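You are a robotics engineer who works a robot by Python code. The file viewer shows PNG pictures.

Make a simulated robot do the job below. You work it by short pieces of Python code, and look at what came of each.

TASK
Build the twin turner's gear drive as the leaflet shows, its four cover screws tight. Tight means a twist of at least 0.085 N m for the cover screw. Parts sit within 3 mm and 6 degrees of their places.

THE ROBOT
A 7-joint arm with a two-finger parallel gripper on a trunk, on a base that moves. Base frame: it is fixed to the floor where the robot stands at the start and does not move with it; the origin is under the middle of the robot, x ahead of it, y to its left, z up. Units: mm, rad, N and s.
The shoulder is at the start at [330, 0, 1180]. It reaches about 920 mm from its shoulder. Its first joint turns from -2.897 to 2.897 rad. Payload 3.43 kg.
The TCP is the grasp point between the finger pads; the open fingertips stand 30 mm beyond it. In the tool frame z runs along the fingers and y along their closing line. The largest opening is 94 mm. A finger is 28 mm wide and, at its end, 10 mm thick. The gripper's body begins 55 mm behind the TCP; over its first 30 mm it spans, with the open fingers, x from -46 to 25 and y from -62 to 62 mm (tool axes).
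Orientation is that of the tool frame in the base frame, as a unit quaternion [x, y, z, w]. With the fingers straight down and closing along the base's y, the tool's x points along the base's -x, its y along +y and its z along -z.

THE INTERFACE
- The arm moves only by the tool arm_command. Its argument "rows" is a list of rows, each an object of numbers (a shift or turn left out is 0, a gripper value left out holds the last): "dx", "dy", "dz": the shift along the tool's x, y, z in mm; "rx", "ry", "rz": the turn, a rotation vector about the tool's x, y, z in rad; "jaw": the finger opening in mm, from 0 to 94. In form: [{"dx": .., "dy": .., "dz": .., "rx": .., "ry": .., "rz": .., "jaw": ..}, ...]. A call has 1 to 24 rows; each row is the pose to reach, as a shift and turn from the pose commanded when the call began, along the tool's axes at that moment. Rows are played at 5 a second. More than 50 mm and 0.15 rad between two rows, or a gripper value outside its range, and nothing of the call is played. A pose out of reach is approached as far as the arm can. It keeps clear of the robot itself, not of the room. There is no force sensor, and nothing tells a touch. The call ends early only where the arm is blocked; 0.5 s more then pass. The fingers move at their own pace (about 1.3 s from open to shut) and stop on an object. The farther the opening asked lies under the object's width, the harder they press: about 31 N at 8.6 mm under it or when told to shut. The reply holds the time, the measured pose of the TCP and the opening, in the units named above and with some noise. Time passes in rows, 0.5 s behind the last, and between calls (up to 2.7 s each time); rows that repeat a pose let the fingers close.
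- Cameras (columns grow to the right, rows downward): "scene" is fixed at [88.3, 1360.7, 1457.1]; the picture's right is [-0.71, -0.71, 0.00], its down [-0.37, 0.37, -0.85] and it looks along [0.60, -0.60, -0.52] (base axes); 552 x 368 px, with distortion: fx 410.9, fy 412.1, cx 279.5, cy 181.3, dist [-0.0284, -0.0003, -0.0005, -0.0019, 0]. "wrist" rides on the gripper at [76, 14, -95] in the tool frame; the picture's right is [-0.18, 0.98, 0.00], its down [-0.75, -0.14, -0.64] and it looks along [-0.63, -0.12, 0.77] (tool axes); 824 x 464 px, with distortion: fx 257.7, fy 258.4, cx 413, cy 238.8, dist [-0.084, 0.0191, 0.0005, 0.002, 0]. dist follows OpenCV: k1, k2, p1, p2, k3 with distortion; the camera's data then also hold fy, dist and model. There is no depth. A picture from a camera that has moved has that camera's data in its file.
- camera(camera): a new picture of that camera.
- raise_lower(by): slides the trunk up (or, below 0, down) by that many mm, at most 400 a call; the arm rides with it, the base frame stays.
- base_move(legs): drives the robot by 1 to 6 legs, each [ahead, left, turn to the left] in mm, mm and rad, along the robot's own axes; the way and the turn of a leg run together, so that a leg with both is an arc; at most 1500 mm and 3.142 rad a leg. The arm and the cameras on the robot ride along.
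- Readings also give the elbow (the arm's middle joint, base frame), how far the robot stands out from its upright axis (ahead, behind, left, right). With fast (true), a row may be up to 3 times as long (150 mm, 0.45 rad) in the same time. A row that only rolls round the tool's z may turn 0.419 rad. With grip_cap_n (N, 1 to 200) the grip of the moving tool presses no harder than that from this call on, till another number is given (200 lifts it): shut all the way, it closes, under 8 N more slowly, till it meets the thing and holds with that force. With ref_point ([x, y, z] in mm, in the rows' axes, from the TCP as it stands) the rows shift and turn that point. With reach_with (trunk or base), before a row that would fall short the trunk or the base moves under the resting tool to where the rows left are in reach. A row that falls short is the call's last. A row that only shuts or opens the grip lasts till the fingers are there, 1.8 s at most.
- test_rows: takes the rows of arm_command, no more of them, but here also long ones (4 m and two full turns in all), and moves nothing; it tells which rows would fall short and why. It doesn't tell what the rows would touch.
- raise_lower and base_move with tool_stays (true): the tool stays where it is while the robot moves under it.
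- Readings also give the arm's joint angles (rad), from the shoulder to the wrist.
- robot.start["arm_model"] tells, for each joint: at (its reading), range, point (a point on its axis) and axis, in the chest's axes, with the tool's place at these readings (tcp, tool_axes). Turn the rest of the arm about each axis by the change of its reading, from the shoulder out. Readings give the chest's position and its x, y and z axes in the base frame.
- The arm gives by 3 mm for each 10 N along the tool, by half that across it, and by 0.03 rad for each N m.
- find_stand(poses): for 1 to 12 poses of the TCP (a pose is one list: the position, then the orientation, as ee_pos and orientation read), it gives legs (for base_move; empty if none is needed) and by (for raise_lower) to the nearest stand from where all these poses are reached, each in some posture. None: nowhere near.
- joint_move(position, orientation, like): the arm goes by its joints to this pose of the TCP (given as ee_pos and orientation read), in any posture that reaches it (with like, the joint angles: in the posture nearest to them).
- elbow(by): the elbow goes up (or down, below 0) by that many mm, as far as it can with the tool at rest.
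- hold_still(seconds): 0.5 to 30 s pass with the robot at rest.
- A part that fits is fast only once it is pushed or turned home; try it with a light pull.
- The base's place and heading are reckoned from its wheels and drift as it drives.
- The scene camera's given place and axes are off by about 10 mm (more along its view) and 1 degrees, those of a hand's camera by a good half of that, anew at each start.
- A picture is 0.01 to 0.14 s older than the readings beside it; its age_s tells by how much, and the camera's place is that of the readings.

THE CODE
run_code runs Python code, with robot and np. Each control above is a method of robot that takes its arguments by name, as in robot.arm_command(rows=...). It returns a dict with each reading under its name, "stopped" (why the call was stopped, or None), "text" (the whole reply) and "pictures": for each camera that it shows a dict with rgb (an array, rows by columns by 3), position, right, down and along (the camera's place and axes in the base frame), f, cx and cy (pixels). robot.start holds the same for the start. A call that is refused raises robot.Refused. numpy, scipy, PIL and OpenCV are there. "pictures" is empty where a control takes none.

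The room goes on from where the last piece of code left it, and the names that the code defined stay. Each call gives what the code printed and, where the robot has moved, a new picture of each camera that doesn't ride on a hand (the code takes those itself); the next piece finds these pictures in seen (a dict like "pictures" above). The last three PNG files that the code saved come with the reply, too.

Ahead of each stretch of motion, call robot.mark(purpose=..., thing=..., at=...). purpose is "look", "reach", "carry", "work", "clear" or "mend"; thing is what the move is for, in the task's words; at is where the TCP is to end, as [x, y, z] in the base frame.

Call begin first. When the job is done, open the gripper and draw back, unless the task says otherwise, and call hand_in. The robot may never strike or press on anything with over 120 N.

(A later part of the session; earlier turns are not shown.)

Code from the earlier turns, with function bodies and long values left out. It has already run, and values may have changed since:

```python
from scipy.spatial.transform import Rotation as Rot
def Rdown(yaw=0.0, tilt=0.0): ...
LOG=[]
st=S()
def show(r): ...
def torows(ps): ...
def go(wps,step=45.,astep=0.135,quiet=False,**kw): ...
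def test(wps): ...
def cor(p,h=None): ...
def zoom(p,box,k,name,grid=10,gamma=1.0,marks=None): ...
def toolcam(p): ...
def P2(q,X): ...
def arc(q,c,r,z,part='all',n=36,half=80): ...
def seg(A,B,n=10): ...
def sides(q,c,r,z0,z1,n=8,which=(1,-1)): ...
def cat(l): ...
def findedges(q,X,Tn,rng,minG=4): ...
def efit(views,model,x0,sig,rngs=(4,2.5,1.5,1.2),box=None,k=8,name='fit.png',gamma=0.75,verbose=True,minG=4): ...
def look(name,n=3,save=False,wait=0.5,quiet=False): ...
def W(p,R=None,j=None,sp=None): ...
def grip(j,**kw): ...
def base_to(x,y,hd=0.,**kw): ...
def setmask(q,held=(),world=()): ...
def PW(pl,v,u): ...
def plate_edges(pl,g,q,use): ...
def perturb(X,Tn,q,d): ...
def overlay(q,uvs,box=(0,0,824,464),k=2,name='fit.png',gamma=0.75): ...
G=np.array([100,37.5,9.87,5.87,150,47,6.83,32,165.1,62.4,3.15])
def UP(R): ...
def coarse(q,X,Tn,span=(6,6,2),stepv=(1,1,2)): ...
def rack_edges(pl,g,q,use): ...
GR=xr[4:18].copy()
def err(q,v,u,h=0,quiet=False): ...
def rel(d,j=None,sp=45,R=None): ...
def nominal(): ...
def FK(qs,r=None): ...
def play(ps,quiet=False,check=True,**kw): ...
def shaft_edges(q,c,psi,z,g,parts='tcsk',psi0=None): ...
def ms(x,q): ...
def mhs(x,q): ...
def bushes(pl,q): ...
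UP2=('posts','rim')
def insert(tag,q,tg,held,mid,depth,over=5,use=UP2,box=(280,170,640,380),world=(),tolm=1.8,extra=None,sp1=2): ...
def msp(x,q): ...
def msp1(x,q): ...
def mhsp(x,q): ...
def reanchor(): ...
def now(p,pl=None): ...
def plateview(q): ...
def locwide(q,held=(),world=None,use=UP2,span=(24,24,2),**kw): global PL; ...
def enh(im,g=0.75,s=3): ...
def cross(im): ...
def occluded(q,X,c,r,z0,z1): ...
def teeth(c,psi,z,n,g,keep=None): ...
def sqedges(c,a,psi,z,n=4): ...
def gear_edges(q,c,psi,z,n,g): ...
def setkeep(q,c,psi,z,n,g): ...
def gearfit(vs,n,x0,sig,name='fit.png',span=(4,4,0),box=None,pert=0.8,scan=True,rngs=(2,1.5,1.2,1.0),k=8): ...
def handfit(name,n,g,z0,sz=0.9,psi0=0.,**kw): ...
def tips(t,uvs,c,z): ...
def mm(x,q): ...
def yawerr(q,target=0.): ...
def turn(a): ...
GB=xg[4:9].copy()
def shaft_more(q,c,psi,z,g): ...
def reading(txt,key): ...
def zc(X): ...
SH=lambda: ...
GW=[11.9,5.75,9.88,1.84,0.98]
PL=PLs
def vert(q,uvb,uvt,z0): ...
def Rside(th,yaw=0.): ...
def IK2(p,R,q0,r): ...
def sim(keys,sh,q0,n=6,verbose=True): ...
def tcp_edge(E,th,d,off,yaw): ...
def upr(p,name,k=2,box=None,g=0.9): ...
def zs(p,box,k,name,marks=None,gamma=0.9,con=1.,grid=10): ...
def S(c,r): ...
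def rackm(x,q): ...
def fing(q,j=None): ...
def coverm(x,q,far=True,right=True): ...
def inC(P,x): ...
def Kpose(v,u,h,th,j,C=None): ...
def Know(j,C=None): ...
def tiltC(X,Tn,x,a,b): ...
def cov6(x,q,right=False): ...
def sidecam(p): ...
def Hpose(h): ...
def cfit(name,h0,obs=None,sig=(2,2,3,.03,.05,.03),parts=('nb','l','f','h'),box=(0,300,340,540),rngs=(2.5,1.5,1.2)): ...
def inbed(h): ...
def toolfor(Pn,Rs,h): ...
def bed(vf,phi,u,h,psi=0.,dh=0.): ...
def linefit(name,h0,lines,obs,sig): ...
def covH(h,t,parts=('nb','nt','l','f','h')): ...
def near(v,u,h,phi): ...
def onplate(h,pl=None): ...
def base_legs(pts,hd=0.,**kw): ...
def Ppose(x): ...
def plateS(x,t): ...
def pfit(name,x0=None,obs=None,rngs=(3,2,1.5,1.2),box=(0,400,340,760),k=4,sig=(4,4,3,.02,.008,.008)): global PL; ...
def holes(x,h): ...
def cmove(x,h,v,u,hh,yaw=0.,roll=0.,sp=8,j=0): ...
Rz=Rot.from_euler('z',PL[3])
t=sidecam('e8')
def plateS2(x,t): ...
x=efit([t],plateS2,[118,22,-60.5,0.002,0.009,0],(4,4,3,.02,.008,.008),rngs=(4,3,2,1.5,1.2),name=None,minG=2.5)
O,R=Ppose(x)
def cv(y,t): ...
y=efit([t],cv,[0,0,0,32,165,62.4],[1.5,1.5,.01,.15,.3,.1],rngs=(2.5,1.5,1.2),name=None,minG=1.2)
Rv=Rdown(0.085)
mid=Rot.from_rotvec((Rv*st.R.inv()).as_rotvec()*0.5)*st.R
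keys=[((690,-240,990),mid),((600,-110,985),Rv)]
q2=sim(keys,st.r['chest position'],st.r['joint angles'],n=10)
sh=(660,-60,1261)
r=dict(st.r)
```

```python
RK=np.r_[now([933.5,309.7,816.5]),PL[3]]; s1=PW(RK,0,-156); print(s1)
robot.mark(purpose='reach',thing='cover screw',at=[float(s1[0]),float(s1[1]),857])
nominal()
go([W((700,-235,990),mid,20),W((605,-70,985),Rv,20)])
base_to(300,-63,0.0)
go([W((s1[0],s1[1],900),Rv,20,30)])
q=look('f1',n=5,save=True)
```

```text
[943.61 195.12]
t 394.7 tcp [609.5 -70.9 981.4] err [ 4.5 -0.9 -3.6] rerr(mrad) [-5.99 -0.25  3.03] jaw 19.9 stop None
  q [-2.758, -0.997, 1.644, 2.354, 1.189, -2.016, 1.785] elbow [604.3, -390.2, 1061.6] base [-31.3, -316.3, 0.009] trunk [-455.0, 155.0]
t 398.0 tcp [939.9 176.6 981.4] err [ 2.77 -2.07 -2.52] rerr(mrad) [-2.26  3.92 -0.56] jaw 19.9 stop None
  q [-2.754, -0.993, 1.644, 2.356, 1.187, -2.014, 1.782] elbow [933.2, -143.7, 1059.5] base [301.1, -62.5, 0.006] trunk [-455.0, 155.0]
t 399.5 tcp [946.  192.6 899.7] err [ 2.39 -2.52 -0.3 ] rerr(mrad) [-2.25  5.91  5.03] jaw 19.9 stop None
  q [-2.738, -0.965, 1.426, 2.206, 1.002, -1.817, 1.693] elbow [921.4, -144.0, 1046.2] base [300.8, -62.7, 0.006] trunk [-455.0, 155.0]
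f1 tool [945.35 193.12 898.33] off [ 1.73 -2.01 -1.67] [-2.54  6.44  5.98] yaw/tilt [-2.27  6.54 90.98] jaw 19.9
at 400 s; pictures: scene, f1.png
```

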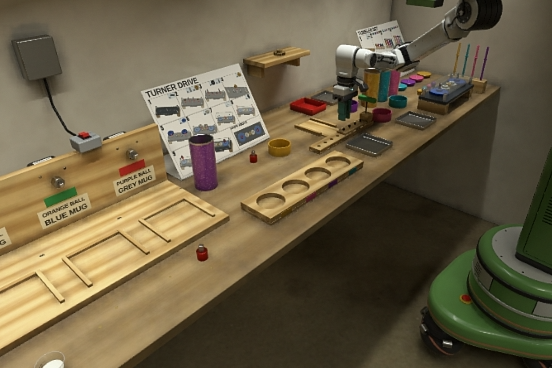

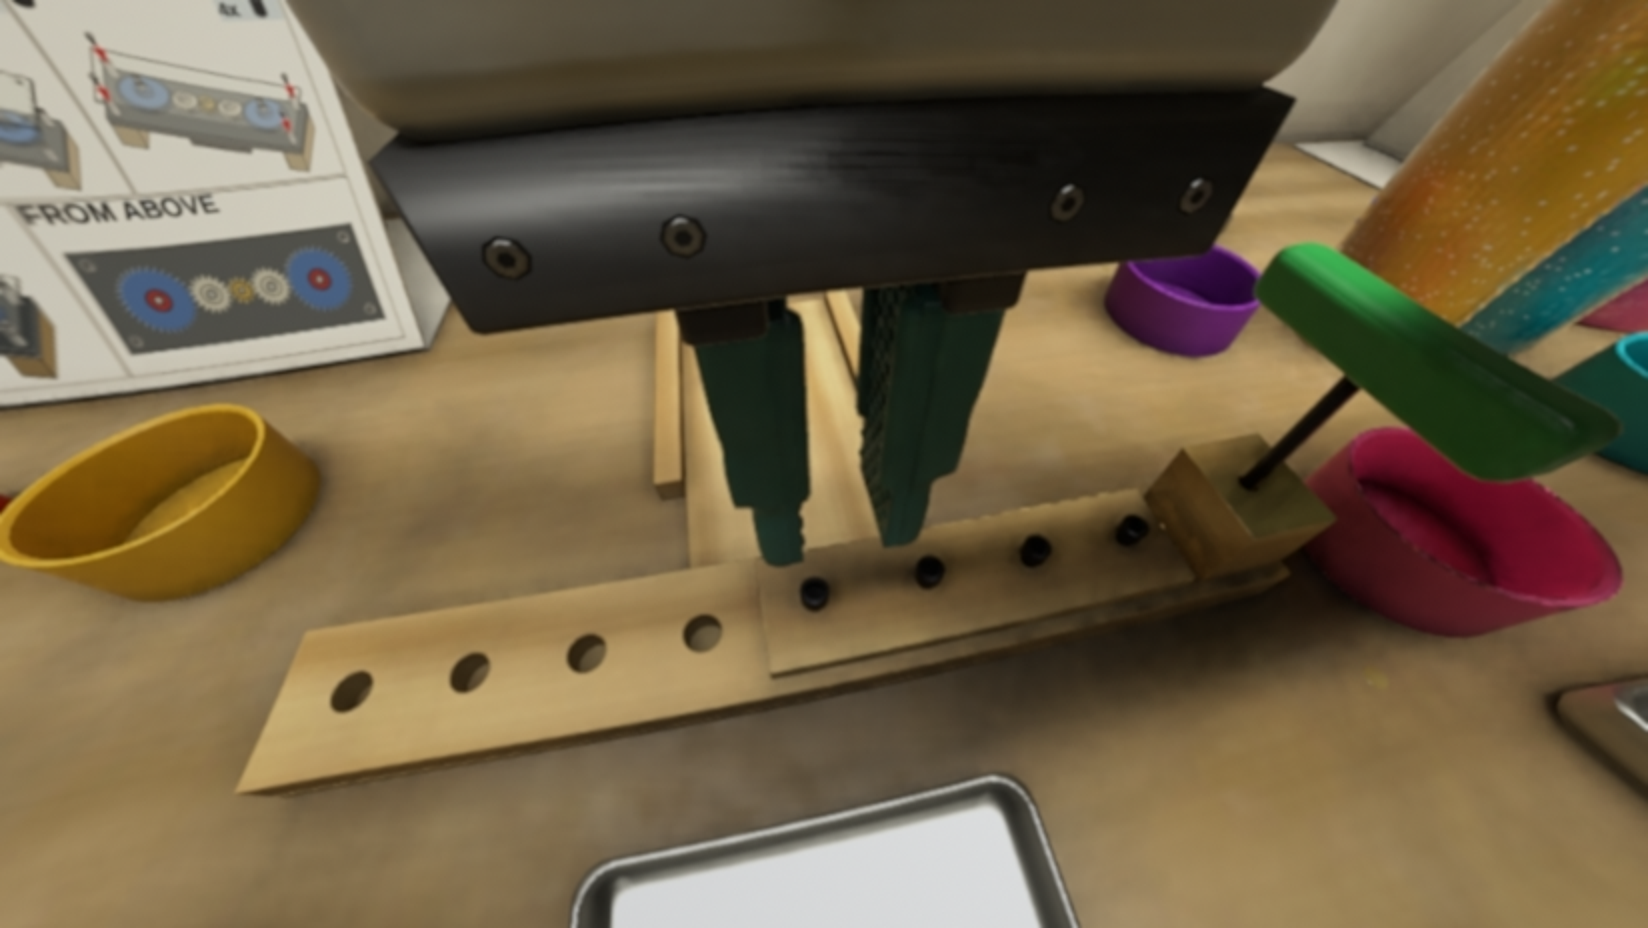

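```python
c0=np.array(st.r['chest position']); q0=np.array(st.r['joint angles']); print(c0)
for dz in(0,130):
    print('trunk',dz)
    sim([((945,195,857),Rv),((955,80,857),Rv),((900,0,985),Rv)]+[(np.r_[PW(PL,v,u),z],Rv) for z in(935,1020) for v,u in((47,150),(-47,150),(-47,-150),(47,-150))]+[((958,30,940),Rv),((958,30,1030),Rv)],c0+[0,0,dz],q0)
```

```text
[ 628.3  -60.6 1259.6]
trunk 0
[945 195 857] q [-2.71 -0.81  1.4   2.13  0.83 -1.84  1.58] err 0.3 elbow [ 884. -136. 1000.] J6 [ 945.  195. 1062.] [ 1.   0.1 -0. ]
[955  80 857] q [-2.31 -0.87  1.22  2.29  0.83 -1.8   1.42] err 0.0 elbow [ 842. -240. 1012.] J6 [ 955.   80. 1062.] [ 1.   -0.06 -0.  ]
[900   0 985] q [-2.12 -1.08  1.41  2.7   1.22 -1.94  1.57] err 4.0 elbow [ 830. -318. 1081.] J6 [ 904.    0. 1188.] [ 1.    0.08 -0.01]
[ 887. -286.  935.] q [-1.24 -1.02  1.37  2.46  1.06 -1.87  0.46] err 4.1 elbow [ 563. -368. 1059.] J6 [ 887. -286. 1140.] [ 0.52 -0.86 -0.  ]
[ 793. -294.  935.] q [-0.89 -1.02  1.23  2.62  1.01 -1.88  0.3 ] err 2.7 elbow [ 462. -325. 1056.] J6 [ 794. -297. 1139.] [ 0.37 -0.93 -0.  ]
[ 819. -593.  935.] q [-1.25 -1.    1.86  1.64  1.   -1.85 -0.5 ] err 1.1 elbow [ 564. -375. 1069.] J6 [ 819. -593. 1140.] [-0.4  -0.91  0.  ]
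[ 913. -585.  935.] q [-1.51 -1.    1.96  1.48  0.94 -1.84 -0.44] err 0.0 elbow [ 644. -383. 1072.] J6 [ 913. -585. 1140.] [-0.35 -0.94 -0.  ]
[ 887. -286. 1020.] q [-1.32 -1.12  1.64  2.53  1.36 -1.97  0.58] err 2.3 elbow [ 584. -396. 1102.] J6 [ 887. -288. 1224.] [ 0.61 -0.79 -0.  ]
[ 793. -294. 1020.] q [-1.   -1.12  1.58  2.7   1.39 -1.97  0.44] err 4.2 elbow [ 480. -363. 1100.] J6 [ 795. -298. 1224.] [ 0.5  -0.86 -0.01]
[ 819. -593. 1020.] q [-1.26 -1.12  1.95  1.71  1.14 -1.96 -0.43] err 2.7 elbow [ 560. -396. 1111.] J6 [ 818. -593. 1224.] [-0.34 -0.94  0.  ]
[ 913. -585. 1020.] q [-1.51 -1.12  2.03  1.55  1.07 -1.96 -0.37] err 1.7 elbow [ 642. -403. 1113.] J6 [ 912. -584. 1224.] [-0.28 -0.96  0.  ]
[958  30 940] q [-2.23 -1.02  1.38  2.47  1.08 -1.88  1.45] err 1.8 elbow [ 850. -285. 1061.] J6 [ 959.   30. 1145.] [ 1.   -0.04 -0.  ]
[ 958   30 1030] q [-2.32 -1.14  1.68  2.54  1.4  -1.98  1.58] err 2.4 elbow [ 887. -282. 1107.] J6 [ 960.   30. 1234.] [ 1.    0.09 -0.  ]
trunk 130
[945 195 857] q [-2.7  -0.76  1.18  1.84  0.7  -1.51  1.52] err 0.1 elbow [ 866. -134. 1112.] J6 [ 945.  195. 1062.] [ 1.    0.03 -0.  ]
[955  80 857] q [-2.34 -0.88  0.96  1.99  0.69 -1.43  1.4 ] err 0.0 elbow [ 840. -233. 1137.] J6 [ 955.   80. 1062.] [ 1.   -0.08 -0.  ]
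[900   0 985] q [-1.9  -0.83  0.98  2.48  0.69 -1.86  1.26] err 0.9 elbow [ 742. -295. 1123.] J6 [ 901.    0. 1189.] [ 0.97 -0.22 -0.  ]
[ 887. -286.  935.] q [-1.16 -0.9   1.05  2.22  0.75 -1.64  0.31] err 0.9 elbow [ 547. -331. 1146.] J6 [ 887. -286. 1140.] [ 0.39 -0.92  0.  ]
[ 793. -294.  935.] q [-0.85 -1.    0.86  2.37  0.69 -1.57  0.21] err 0.0 elbow [ 452. -305. 1169.] J6 [ 793. -294. 1140.] [ 0.29 -0.96 -0.  ]
[ 819. -593.  935.] q [-1.24 -1.    1.55  1.43  1.01 -1.48 -0.52] err 0.0 elbow [ 564. -369. 1190.] J6 [ 819. -593. 1140.] [-0.42 -0.91  0.  ]
[ 913. -585.  935.] q [-1.5  -1.    1.65  1.26  1.   -1.47 -0.46] err 0.0 elbow [ 645. -377. 1193.] J6 [ 913. -585. 1140.] [-0.36 -0.93 -0.  ]
[ 887. -286. 1020.] q [-1.19 -0.91  1.26  2.39  0.9  -1.86  0.36] err 0.0 elbow [ 555. -340. 1154.] J6 [ 887. -286. 1225.] [ 0.43 -0.9  -0.  ]
[ 793. -294. 1020.] q [-0.82 -0.93  1.09  2.54  0.84 -1.86  0.19] err 1.6 elbow [ 458. -294. 1154.] J6 [ 794. -296. 1224.] [ 0.27 -0.96 -0.  ]
[ 819. -593. 1020.] q [-1.23 -1.    1.74  1.58  1.   -1.72 -0.5 ] err 0.1 elbow [ 559. -371. 1196.] J6 [ 819. -593. 1225.] [-0.41 -0.91  0.  ]
[ 913. -585. 1020.] q [-1.48 -1.    1.84  1.42  0.96 -1.72 -0.44] err 0.0 elbow [ 638. -381. 1199.] J6 [ 913. -585. 1225.] [-0.35 -0.94 -0.  ]
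[958  30 940] q [-2.02 -0.63  1.14  2.21  0.6  -1.86  1.07] err 0.0 elbow [ 749. -232. 1082.] J6 [ 958.   30. 1145.] [ 0.92 -0.4   0.  ]
[ 958   30 1030] q [-2.19 -0.94  1.28  2.41  0.94 -1.86  1.37] err 0.0 elbow [ 828. -279. 1163.] J6 [ 958.   30. 1235.] [ 0.99 -0.11  0.  ]
at 400 s; pictures: none, as the robot has not moved
```

```python
def rackm2(x,q):
    P=lambda v,u,h=0:[*PW(x,v,u),x[2]+h]
    return cat([arc(q,PW(x,0,-39.03*k),6.44,x[2],'all',n=24) for k in range(4)]+[rack_edges(x,GR,q,('kb',))])
def locr2(q,held=(),span=(8,8,2),name=None):
    global RK
    setmask(q,held,()); d=coarse(q,*rackm2(RK,q),span=span)
    def m(x,q): return perturb(*rackm2(x[:4],q),q,np.r_[0,0,0,x[4:6],0])
    x=efit([q],m,[*(RK+np.r_[d,0]),-2,0],[4,4,2,.015,3,3],rngs=(4,3,2,1.5,1.2),name=None); RK=x[:4].copy()
    if name: overlay(q,P2(q,m(x,q)[0]),(100,180,700,420),3,name)
    q['at']=lambda v,u,h=0:perturb(np.array([[*PW(x[:4],v,u),x[2]+h]]),np.zeros((1,3)),q,np.r_[0,0,0,x[4:6],0])[0][0]
locr2(q,name='a.png'); rv=plateview(q); rv['mask']=q['mask']
def screwm(x,p): return cat([arc(p,x[:2],x[3],x[2]-0.3,'far',n=24,half=85),sides(p,x[:2],x[3],x[2]-x[4]+.5,x[2]-1,n=4),arc(p,x[:2],x[3],x[2]-x[4],'near',n=20,half=80)])
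SC=[]
for k in range(4): SC.append(efit([rv],screwm,[0,-156.1-39.03*k,18.5,4.6,6.5],[1,1,1,.5,1],rngs=(2,1.5,1.2),name='s%d.png'%k if k in(0,3) else None,k=16,gamma=0.5))
```

```text
fit [922.19 354.62 815.66   0.1   -0.88   0.1 ] sd [0.4  0.14 0.18 0.   0.62 2.28] med px 0.16 n 191 / 204
fit [   0.08 -156.09   18.52    4.61    6.  ] sd [0.42 0.09 0.91 0.07 0.51] med px 0.15 n 30 / 30
fit [   0.09 -195.17   18.54    4.56    6.2 ] sd [0.4  0.29 0.88 0.07 0.45] med px 0.10 n 30 / 30
fit [   0.12 -234.2    18.59    4.55    6.88] sd [0.37 0.47 0.81 0.07 0.39] med px 0.12 n 30 / 30
fit [   0.16 -273.33   18.73    4.48    7.74] sd [0.33 0.61 0.73 0.08 0.35] med px 0.07 n 29 / 30
at 400 s; pictures: a.png, s0.png, s3.png
```

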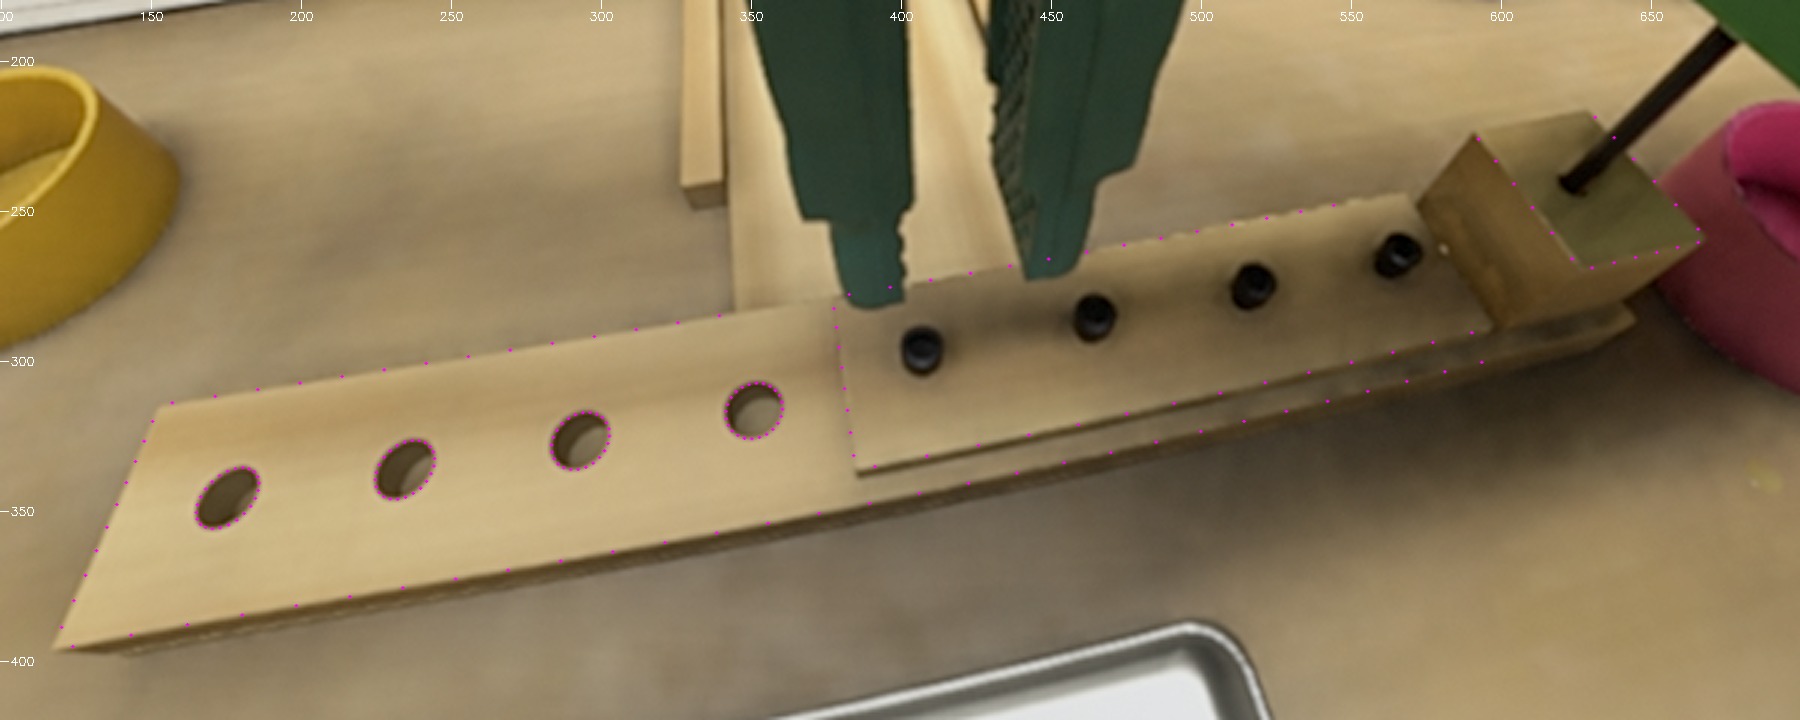

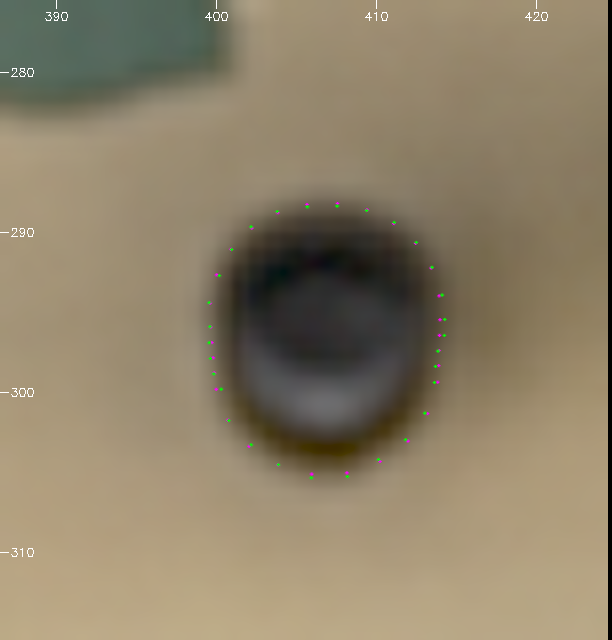

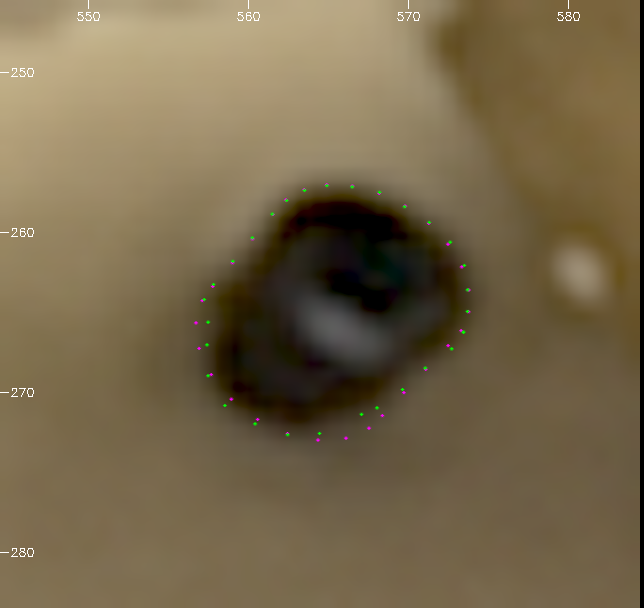

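```python
Rv=Rdown(RK[3]); T=q['at'](0.1,-156.1,42.6)
go([W(T+[0,0,14],Rv,18,15),W(T,Rv,18,7)])
q=look('f2',n=8,quiet=True)
def scrfit(name,x0,sig=(1.5,1.5,.8,.1,.3),nm='fit.png',model=None):
    t=toolcam(name); t['mask']=setmask(cor(name))['mask']
    X,Tn=(model or screwm)(np.array(x0,float),t); d=coarse(t,X,Tn,span=(2.4,2.4,0),stepv=(.3,.3,1)); x0=np.array(x0,float); x0[:3]+=d
    return efit([t],model or screwm,x0,sig,rngs=(2,1.5,1.2),name=nm,k=16,gamma=0.5,box=(30,28))
x=scrfit('f2',[0,0,-24.1,4.55,6]); locr2(q,span=(2,2,2)); print(UP(st.tR).inv().apply(q['at'](0.1,-156.1,18.5)-st.tp))
```

```text
t 401.4 tcp [939.  199.4 858.3] err [ 2.9  -1.8  -1.64] rerr(mrad) [-4.35  2.35  4.18] jaw 18.1 stop None
  q [-2.737, -0.92, 1.335, 2.15, 0.899, -1.751, 1.669] elbow [910.2, -139.6, 1027.1] base [300.8, -62.6, 0.006] trunk [-455.0, 155.0]
fit [  0.59  -0.09 -24.01   4.55   6.08] sd [0.53 0.2  0.74 0.09 0.28] med px 0.17 n 18 / 30
fit [922.66 353.57 817.27   0.1   -2.22  -0.14] sd [0.25 0.1  0.15 0.   0.42 1.84] med px 0.17 n 182 / 204
[  0.3   -0.07 -23.64]
at 402 s; pictures: scene, fit.png
```

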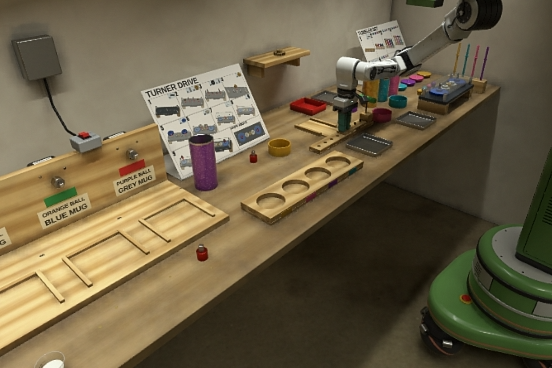

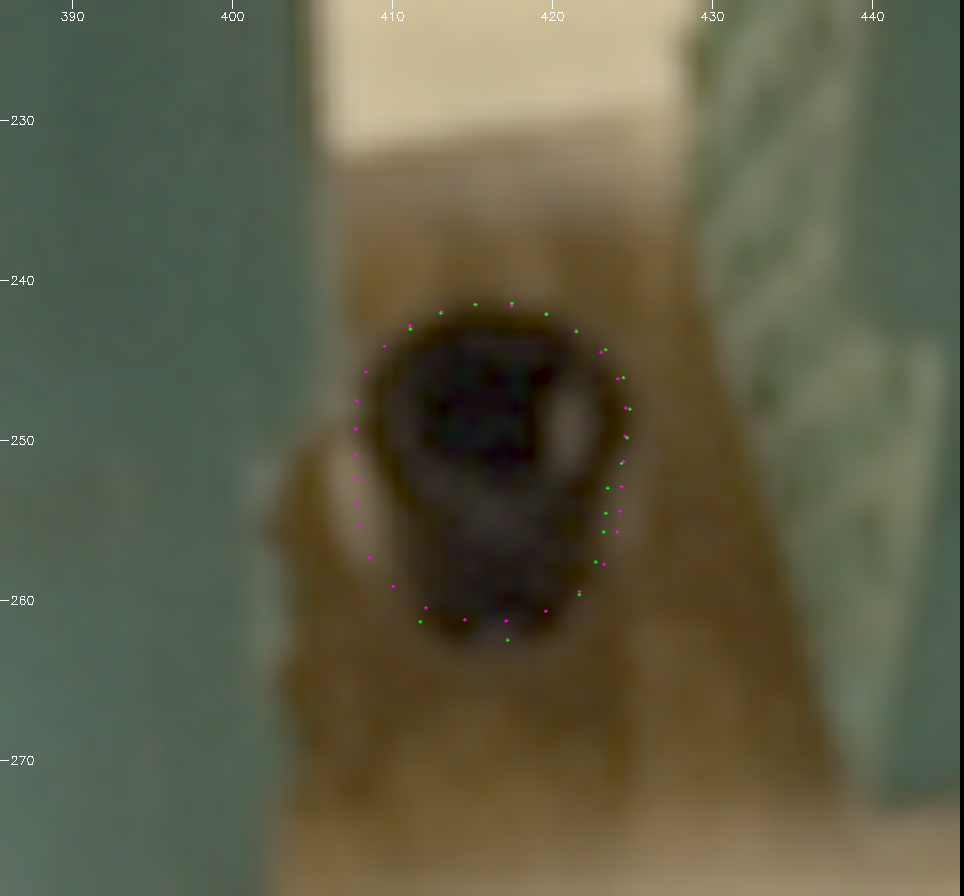

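```python
def trunk(by):
    c0=np.array(st.r['chest position']); r=robot.raise_lower(by=by); st.r=r; LOG.append(r['text']); st.p=st.p+np.array(r['chest position'])-c0; show(r)
    if r['stopped']: print(r['text']); raise RuntimeError('trunk stopped')
# the plate after the drive, from the rack
RKREF=np.array([933.5,309.7,816.5,0.0445]); RK0=np.r_[now([933.5,309.7,816.5]),PL[3]]
d=Rot.from_euler('z',0.096-RK0[3]).apply([*(PL[:2]-RK0[:2]),0]); print(PL,RK,RK0); PL=np.r_[RK[:2]+d[:2],861.3,0.096]; print(PL)
grip(0)
P1=PW(PL,47,150)
robot.mark(purpose='carry',thing='cover screw',at=[float(P1[0]),float(P1[1]),935])
go([rel([0,0,16],sp=6)],quiet=True); trunk(125)
Rp=Rdown(PL[3])
go([W((925,0,985),Rp),W((P1[0]+8,P1[1]+50,980),Rp),W((P1[0],P1[1],PL[2]+38+30+12+20),Rp,None,22)])
q=look('f3',n=8,save=True)
```

```text
[ 852.9  -439.56  861.66    0.09] [922.66 353.57 817.27   0.1 ] [929.92 350.52 816.5    0.09]
[ 852.07 -437.11  861.3     0.1 ]
t 402.7 tcp [939.  199.1 858.6] err [ 2.9  -2.1  -1.34] rerr(mrad) [-4.25  0.35  4.17] jaw 8.2 stop None
  q [-2.735, -0.92, 1.335, 2.152, 0.901, -1.752, 1.669] elbow [912.4, -142.4, 1027.3] base [300.8, -62.6, 0.006] trunk [-455.0, 155.0]
t 405.8 tcp [938.2 199.3 999.6] err [ 1.8  -0.7  -1.34] rerr(mrad) [-4.25  0.35  4.17] jaw 8.2 stop None
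  q [-2.744, -0.942, 1.365, 2.182, 0.937, -1.775, 1.689] elbow [917.1, -137.3, 1160.1] base [300.8, -62.6, 0.006] trunk [-580.0, 30.0]
t 409.0 tcp [ 886.4 -280.9  961.6] err [ 3.35 -0.74 -0.2 ] rerr(mrad) [-0.95  1.18  0.1 ] jaw 8.2 stop None
  q [-1.187, -0.965, 1.096, 2.302, 0.833, -1.672, 0.372] elbow [548.5, -347.1, 1159.7] base [300.8, -62.6, 0.006] trunk [-580.0, 30.0]
f3 tool [ 883.91 -281.78  962.46] off [ 0.86 -1.62  0.67] [-1.26  3.74  0.44] yaw/tilt [ 3.82  2.58 92.36] jaw 8.2
at 409 s; pictures: scene, f3.png
```

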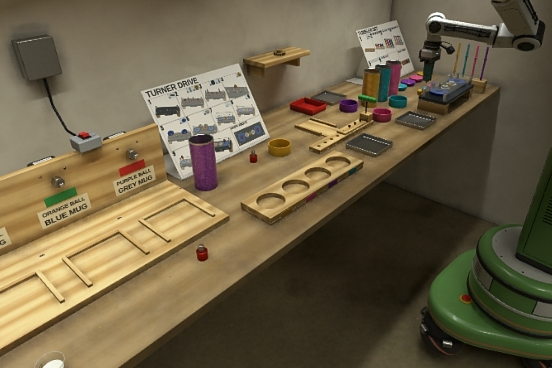

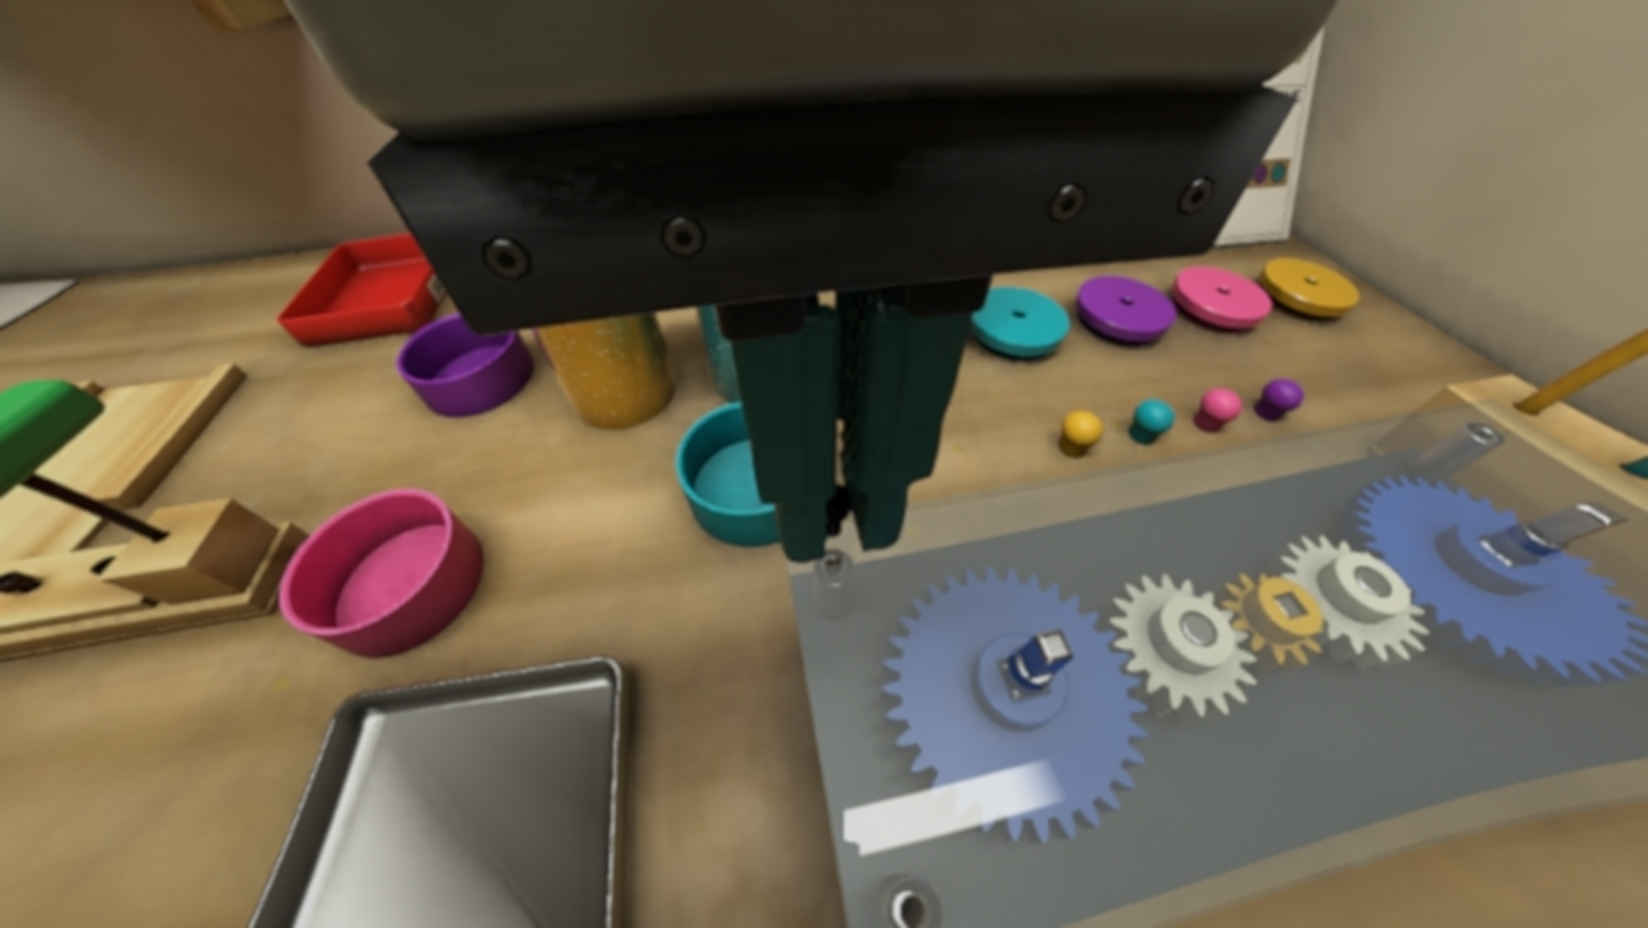

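```python
def gearsE(pl,q):
    o=[]; z=pl[2]
    for (v,u),n,g in(((-0.2,100.3),32,GB),((-0.2,-99.8),32,GB),((0,37.5),18,GW),((0,-37.3),18,GW)):
        c=PW(pl,v,u)
        if np.linalg.norm(c-q['position'][:2])>215: continue
        X,Tn=teeth(c,pl[3],z+20.1,n,g[3:5]); o+=[(X,Tn),arc(q,c,g[0],z+20.1,'near',n=16,half=70)]
    return cat(o) if o else (np.zeros((0,3)),np.zeros((0,3)))
def plateC(pl,q): return cat([plate_edges(pl,G,q,UP2),gearsE(pl,q)])
OCC=[]
def locc(q,held=(),span=(3,3,2),name=None,box=(300,160,824,464),k=3,rngs=(3,2,1.5,1.2)):
    global PL
    setmask(q,held,[(PW(PL,0,u),7,PL[2]+30,PL[2]+57) for u in(100,-100)]+[(PW(PL,v,u),r,PL[2]+a,PL[2]+b) for v,u,r,a,b in OCC])
    d=coarse(q,*plateC(PL,q),span=span,stepv=(.7,.7,1))
    def m(x,q): return perturb(*plateC(x[:4],q),q,np.r_[0,0,0,x[4:6],0])
    pl0=PL+np.r_[d,0]; keep=None
    x=efit([q],m,[*pl0,0,0],[4,4,2,.01,4,4],rngs=rngs,name=None,verbose=False,minG=2.5); PL=x[:4].copy()
    E=findedges(q,*m(x,q),1.2,2.5); r=((P2(q,m(x,q)[0])-E[0])*E[1]).sum(1); ok=E[2]>0.2
    print('plate',x[:3],'yaw %.4f'%x[3],'tilt',x[4:],'n',ok.sum(),'/',len(ok),'med %.2f'%np.median(np.abs(r[ok])))
    if name: overlay(q,P2(q,m(x,q)[0]),box,k,name)
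    q['at']=lambda v,u,h=0:perturb(np.array([[*PW(x[:4],v,u),x[2]+h]]),np.zeros((1,3)),q,np.r_[0,0,0,x[4:6],0])[0][0]; q['pl']=x
HS=[((0,0),5,-44,-23)]
locc(q,HS,span=(7,7,2),name='a.png')
pv=plateview(q); pv['mask']=q['mask']
def coverP(y,p):
    C=[y[0],y[1],0,y[2]]; P=lambda v,u,h:[*PW(C,v,u),32+h]; L,Wd=y[3:5]; c=p['position']
    o=[seg(P(-Wd,L-2,6),P(-Wd,-L+2,6),60),seg(P(Wd,L-2,6),P(Wd,-L+2,6),60),seg(P(-Wd+3,L,6),P(Wd-3,L,6),24),seg(P(-Wd+3,-L,6),P(Wd-3,-L,6),24)]
    for v in(47,-47):
        for u in(150,-150): o+=[arc(p,PW(C,v,u),y[5],38,'all',n=16)]
    return cat(o)
y=efit([pv],coverP,[0,0.3,0,165,62.4,3.7],[1.5,1.5,.01,.3,.3,.2],rngs=(2.5,1.5,1.2),name=None,minG=1.2); print(np.degrees(y[2]))
overlay(pv,P2(pv,coverP(y,pv)[0]),(370,225,500,464),5,'b.png')
zoom(q,(395,230,440,315),14,'c.png',gamma=0.55)
```

```text
plate [ 855.28 -434.75  861.01] yaw 0.0999 tilt [-8.74  1.26] n 387 / 498 med 0.20
fit [ -0.57  -0.19  -0.01 165.53  62.3    3.18] sd [0.07 0.1  0.   0.1  0.08 0.08] med px 0.11 n 81 / 232
-0.35760265167183475
at 409 s; pictures: a.png, b.png, c.png
```

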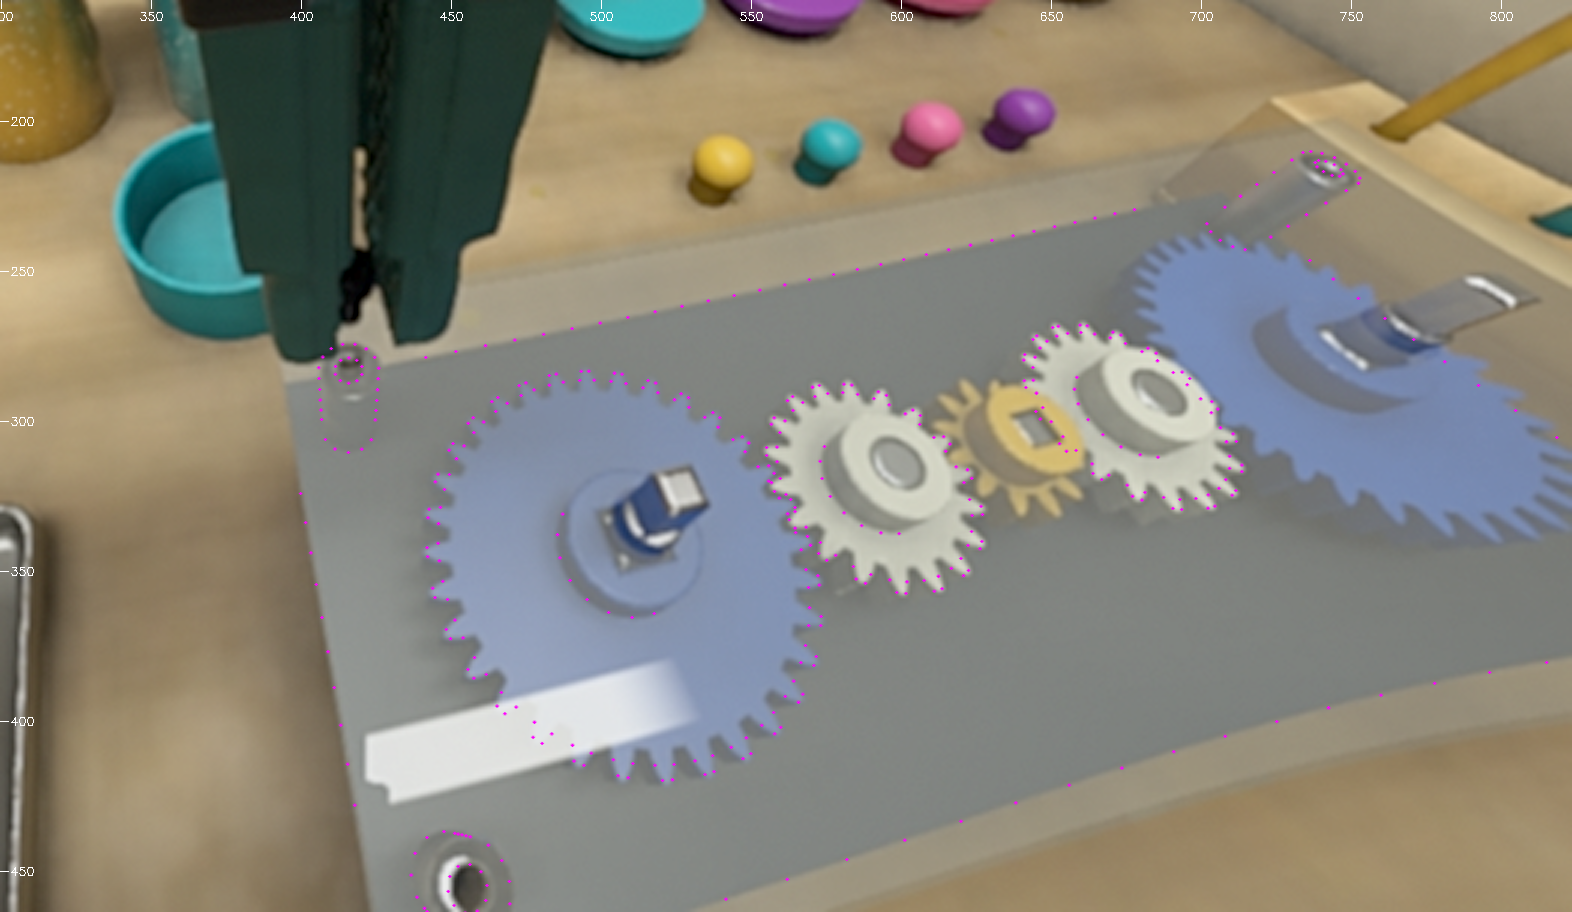

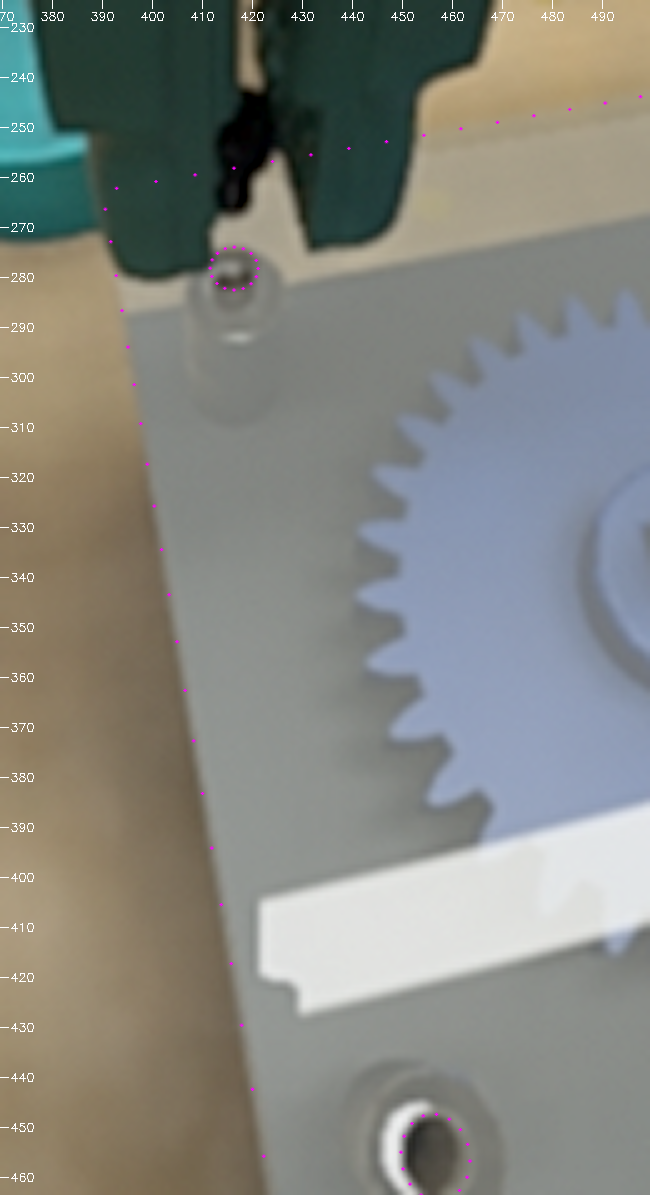

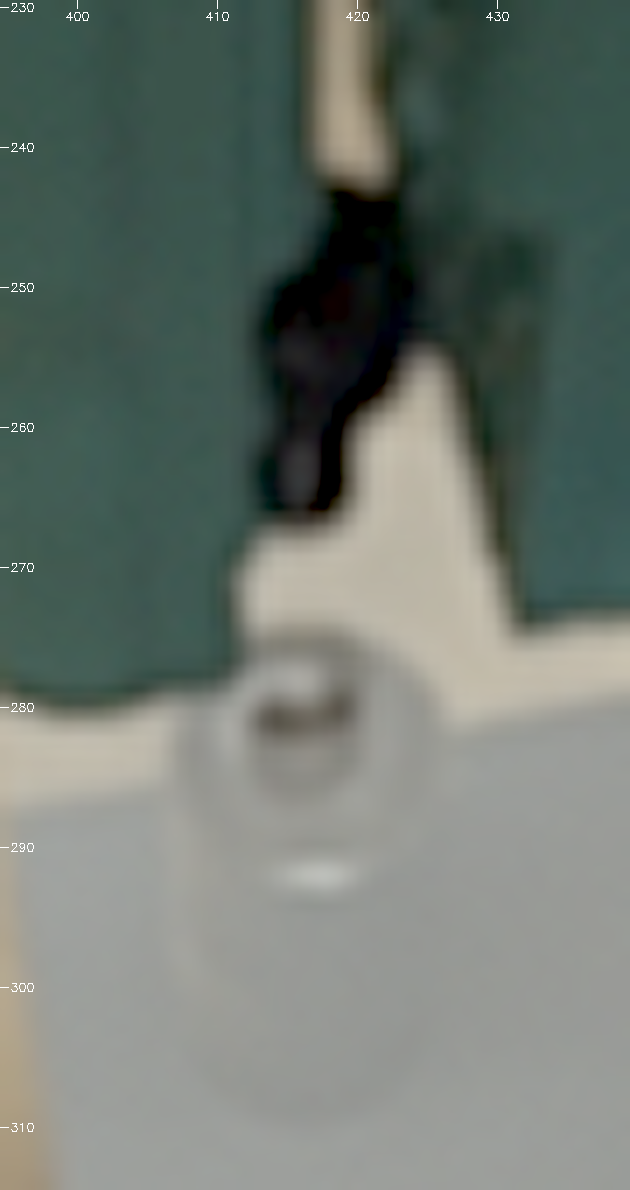

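```python
def screwH(x,p):
    "x,y,head top,head radius,head height,shank radius,shank length"
    zt=x[2]; zb=zt-x[4]; c=x[:2]
    return cat([arc(p,c,x[3],zt-.3,(165-25,165+5),n=60),arc(p,c,x[3],zb+.2,(30,75),n=60),sides(p,c,x[5],zb-x[6]+1,zb-4.5,n=5,which=(1,)),arc(p,c,x[5],zb-x[6]+.2,(-25,70),n=40)])
t=toolcam('f3')
x=efit([t],screwH,[0.3,-0.1,-23.7,4.4,5.5,2.45,10],[.5,.1,.4,.2,.8,.3,2],rngs=(2.5,1.5,1.2),name='fit.png',k=20,gamma=0.5,box=(16,22))
```

```text
fit [  0.48  -0.06 -23.7    4.43   6.19   2.42  10.58] sd [0.25 0.09 0.34 0.12 0.53 0.14 0.48] med px 0.07 n 26 / 27
at 409 s; pictures: fit.png
```

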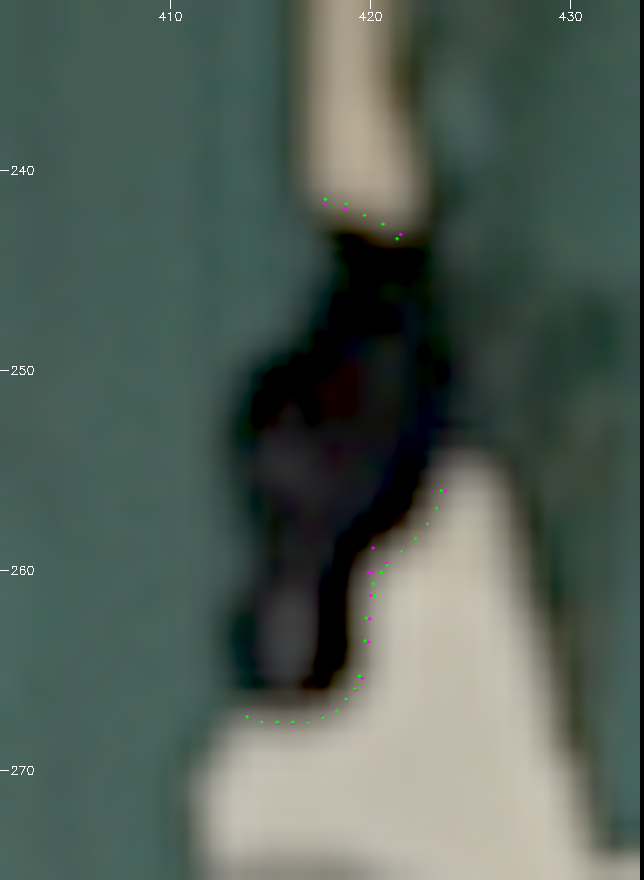

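```python
hold=np.array([0.4,-0.08,-39.6]); tg=(47.1,150,38)
e=err(q,*tg); Rl=Rdown(PL[3])
go([W(st.tp-e+[0,0,4],Rl,None,8)],quiet=True)
q=look('f4',n=5,quiet=True); locc(q,HS); e=err(q,*tg); zoom(q,(395,230,440,315),10,'a.png',gamma=0.55)
go([rel(-e+[0,0,2],sp=2),rel(-e+[0,0,-8],sp=2)],quiet=True)
q=look('f5',n=5,quiet=True); locc(q,HS); e=err(q,*tg); zoom(q,(380,225,460,315),10,'b.png',gamma=0.55)
```

```text
part-target [-2.79  0.47 23.87]
plate [ 853.75 -435.7   861.12] yaw 0.0997 tilt [-7.8   0.39] n 360 / 498 med 0.20
part-target [ 0.71 -0.1   3.24]
plate [ 853.68 -436.49  860.92] yaw 0.0994 tilt [-9.66  0.32] n 346 / 498 med 0.20
part-target [-0.21 -0.75 -4.69]
at 413 s; pictures: scene, a.png, b.png
```

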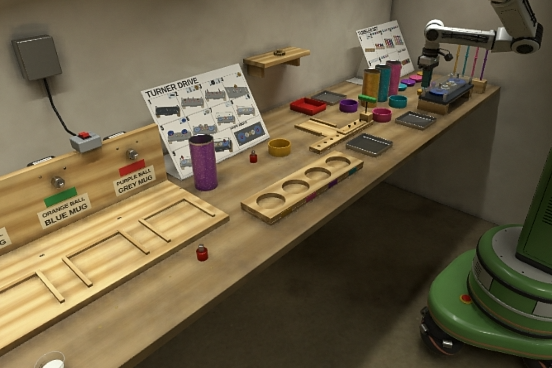

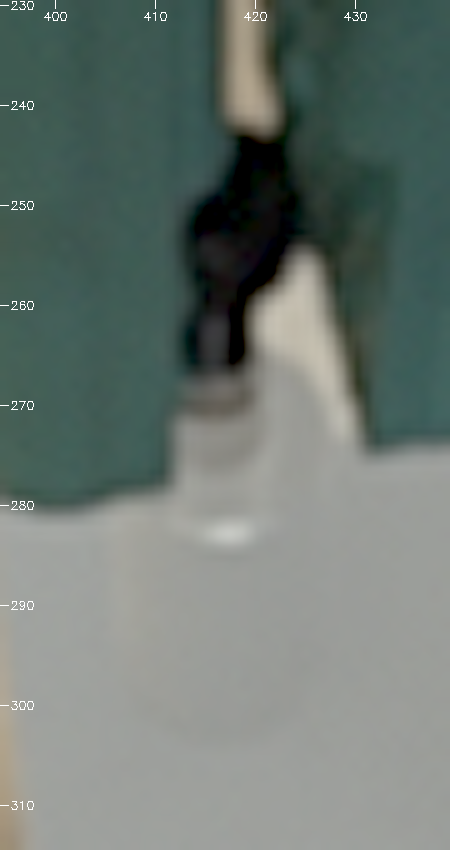

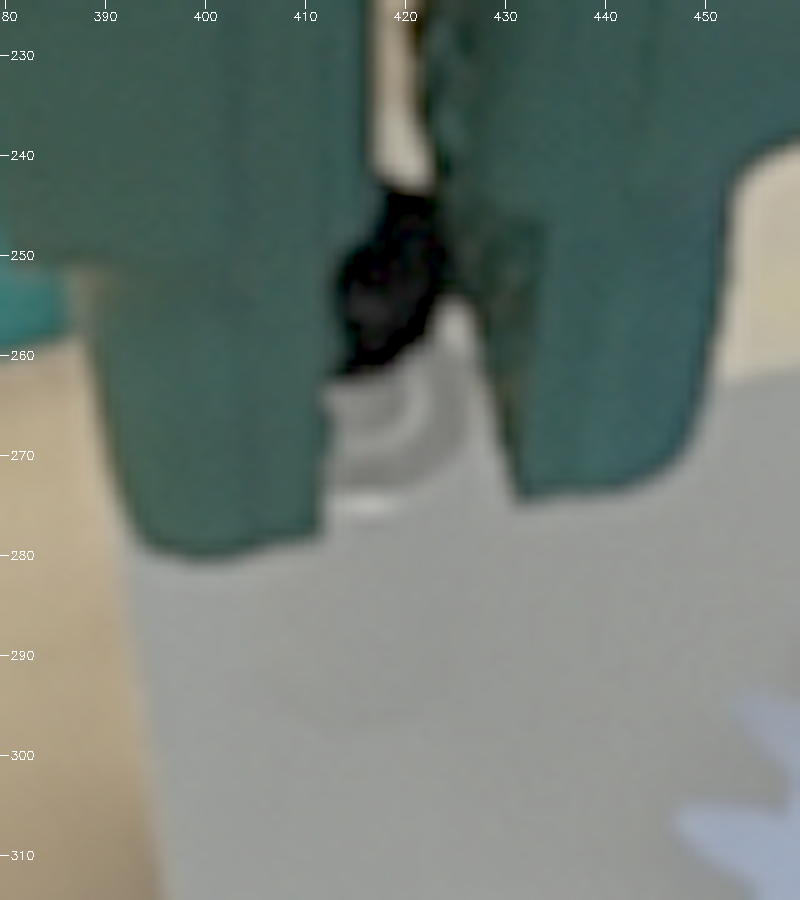

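```python
def spin(a,ctr=(0,0),dz=0.,step=0.4,j=None):
    "poses that turn the hand clockwise by a (rad) about the upright line through ctr (hand frame, z up)"
    n=int(np.ceil(abs(a)/step-1e-6)); ax=st.R.apply([0,0,1]); c=np.array([-ctr[0],ctr[1],0.]); C=st.p+st.R.apply(c); out=[]
    for k in range(1,n+1):
        R=st.R*Rot.from_rotvec([0,0,a*k/n]); out.append((C-R.apply(c)+np.array([0,0,dz*k/n]),R,st.jaw if j is None else j))
    return out
print('commanded axis',UP(st.R).as_rotvec()*1000,'true',UP(st.tR).apply([0,0,1])*1000,'plate normal',(q['at'](0,0,1)-q['at'](0,0,0))*1000)
robot.mark(purpose='work',thing='cover screw',at=[float(v) for v in st.p])
go([rel([0.1,0.9,0],sp=1)],quiet=True)
q=look('f6',n=5,quiet=True); locc(q,HS); e=err(q,*tg)
ps=spin(2.3); print(robot.test_rows(rows=torows(ps))['text'])
```

```text
commanded axis [ 1.07 -3.8  99.45] true [ -0.68   6.22 999.98] plate normal [  0.32   9.66 999.95]
plate [ 855.52 -435.75  859.76] yaw 0.1014 tilt [-9.51  0.92] n 350 / 498 med 0.20
part-target [-0.2  -0.73 -4.63]
every row is in reach
at 414 s; pictures: scene
```

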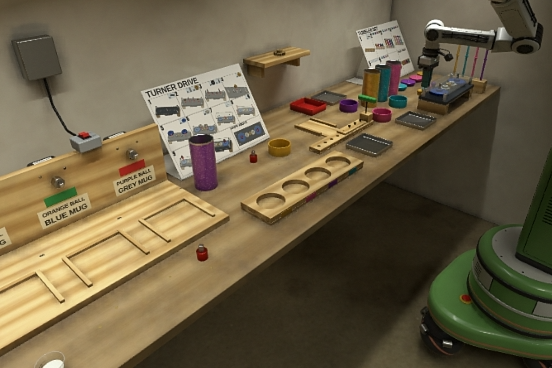

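```python
play(spin(2.3,ctr=hold[:2]))
q=look('f7',n=5,save=True,quiet=True); locc(q,HS,name='a.png',box=(100,160,624,464)); e=err(q,*tg); zoom(q,(380,225,460,315),10,'b.png',gamma=0.55)
```

```text
t 415.6 tcp [ 889.3 -280.5  933.5] err [ 3.37 -1.1   2.82] rerr(mrad) [-3.96  4.61  5.92] jaw 8.2 stop None
  q [-1.065, -0.688, 1.119, 2.217, 0.625, -1.819, 2.429] elbow [550.3, -271.6, 1089.9] base [300.9, -62.7, 0.006] trunk [-580.0, 30.0]
plate [ 855.2  -435.9   860.15] yaw 0.1028 tilt [-5.57 -2.18] n 108 / 418 med 0.07
part-target [ 0.24 -0.19 -4.1 ]
at 416 s; pictures: scene, f7.png, a.png, b.png
```

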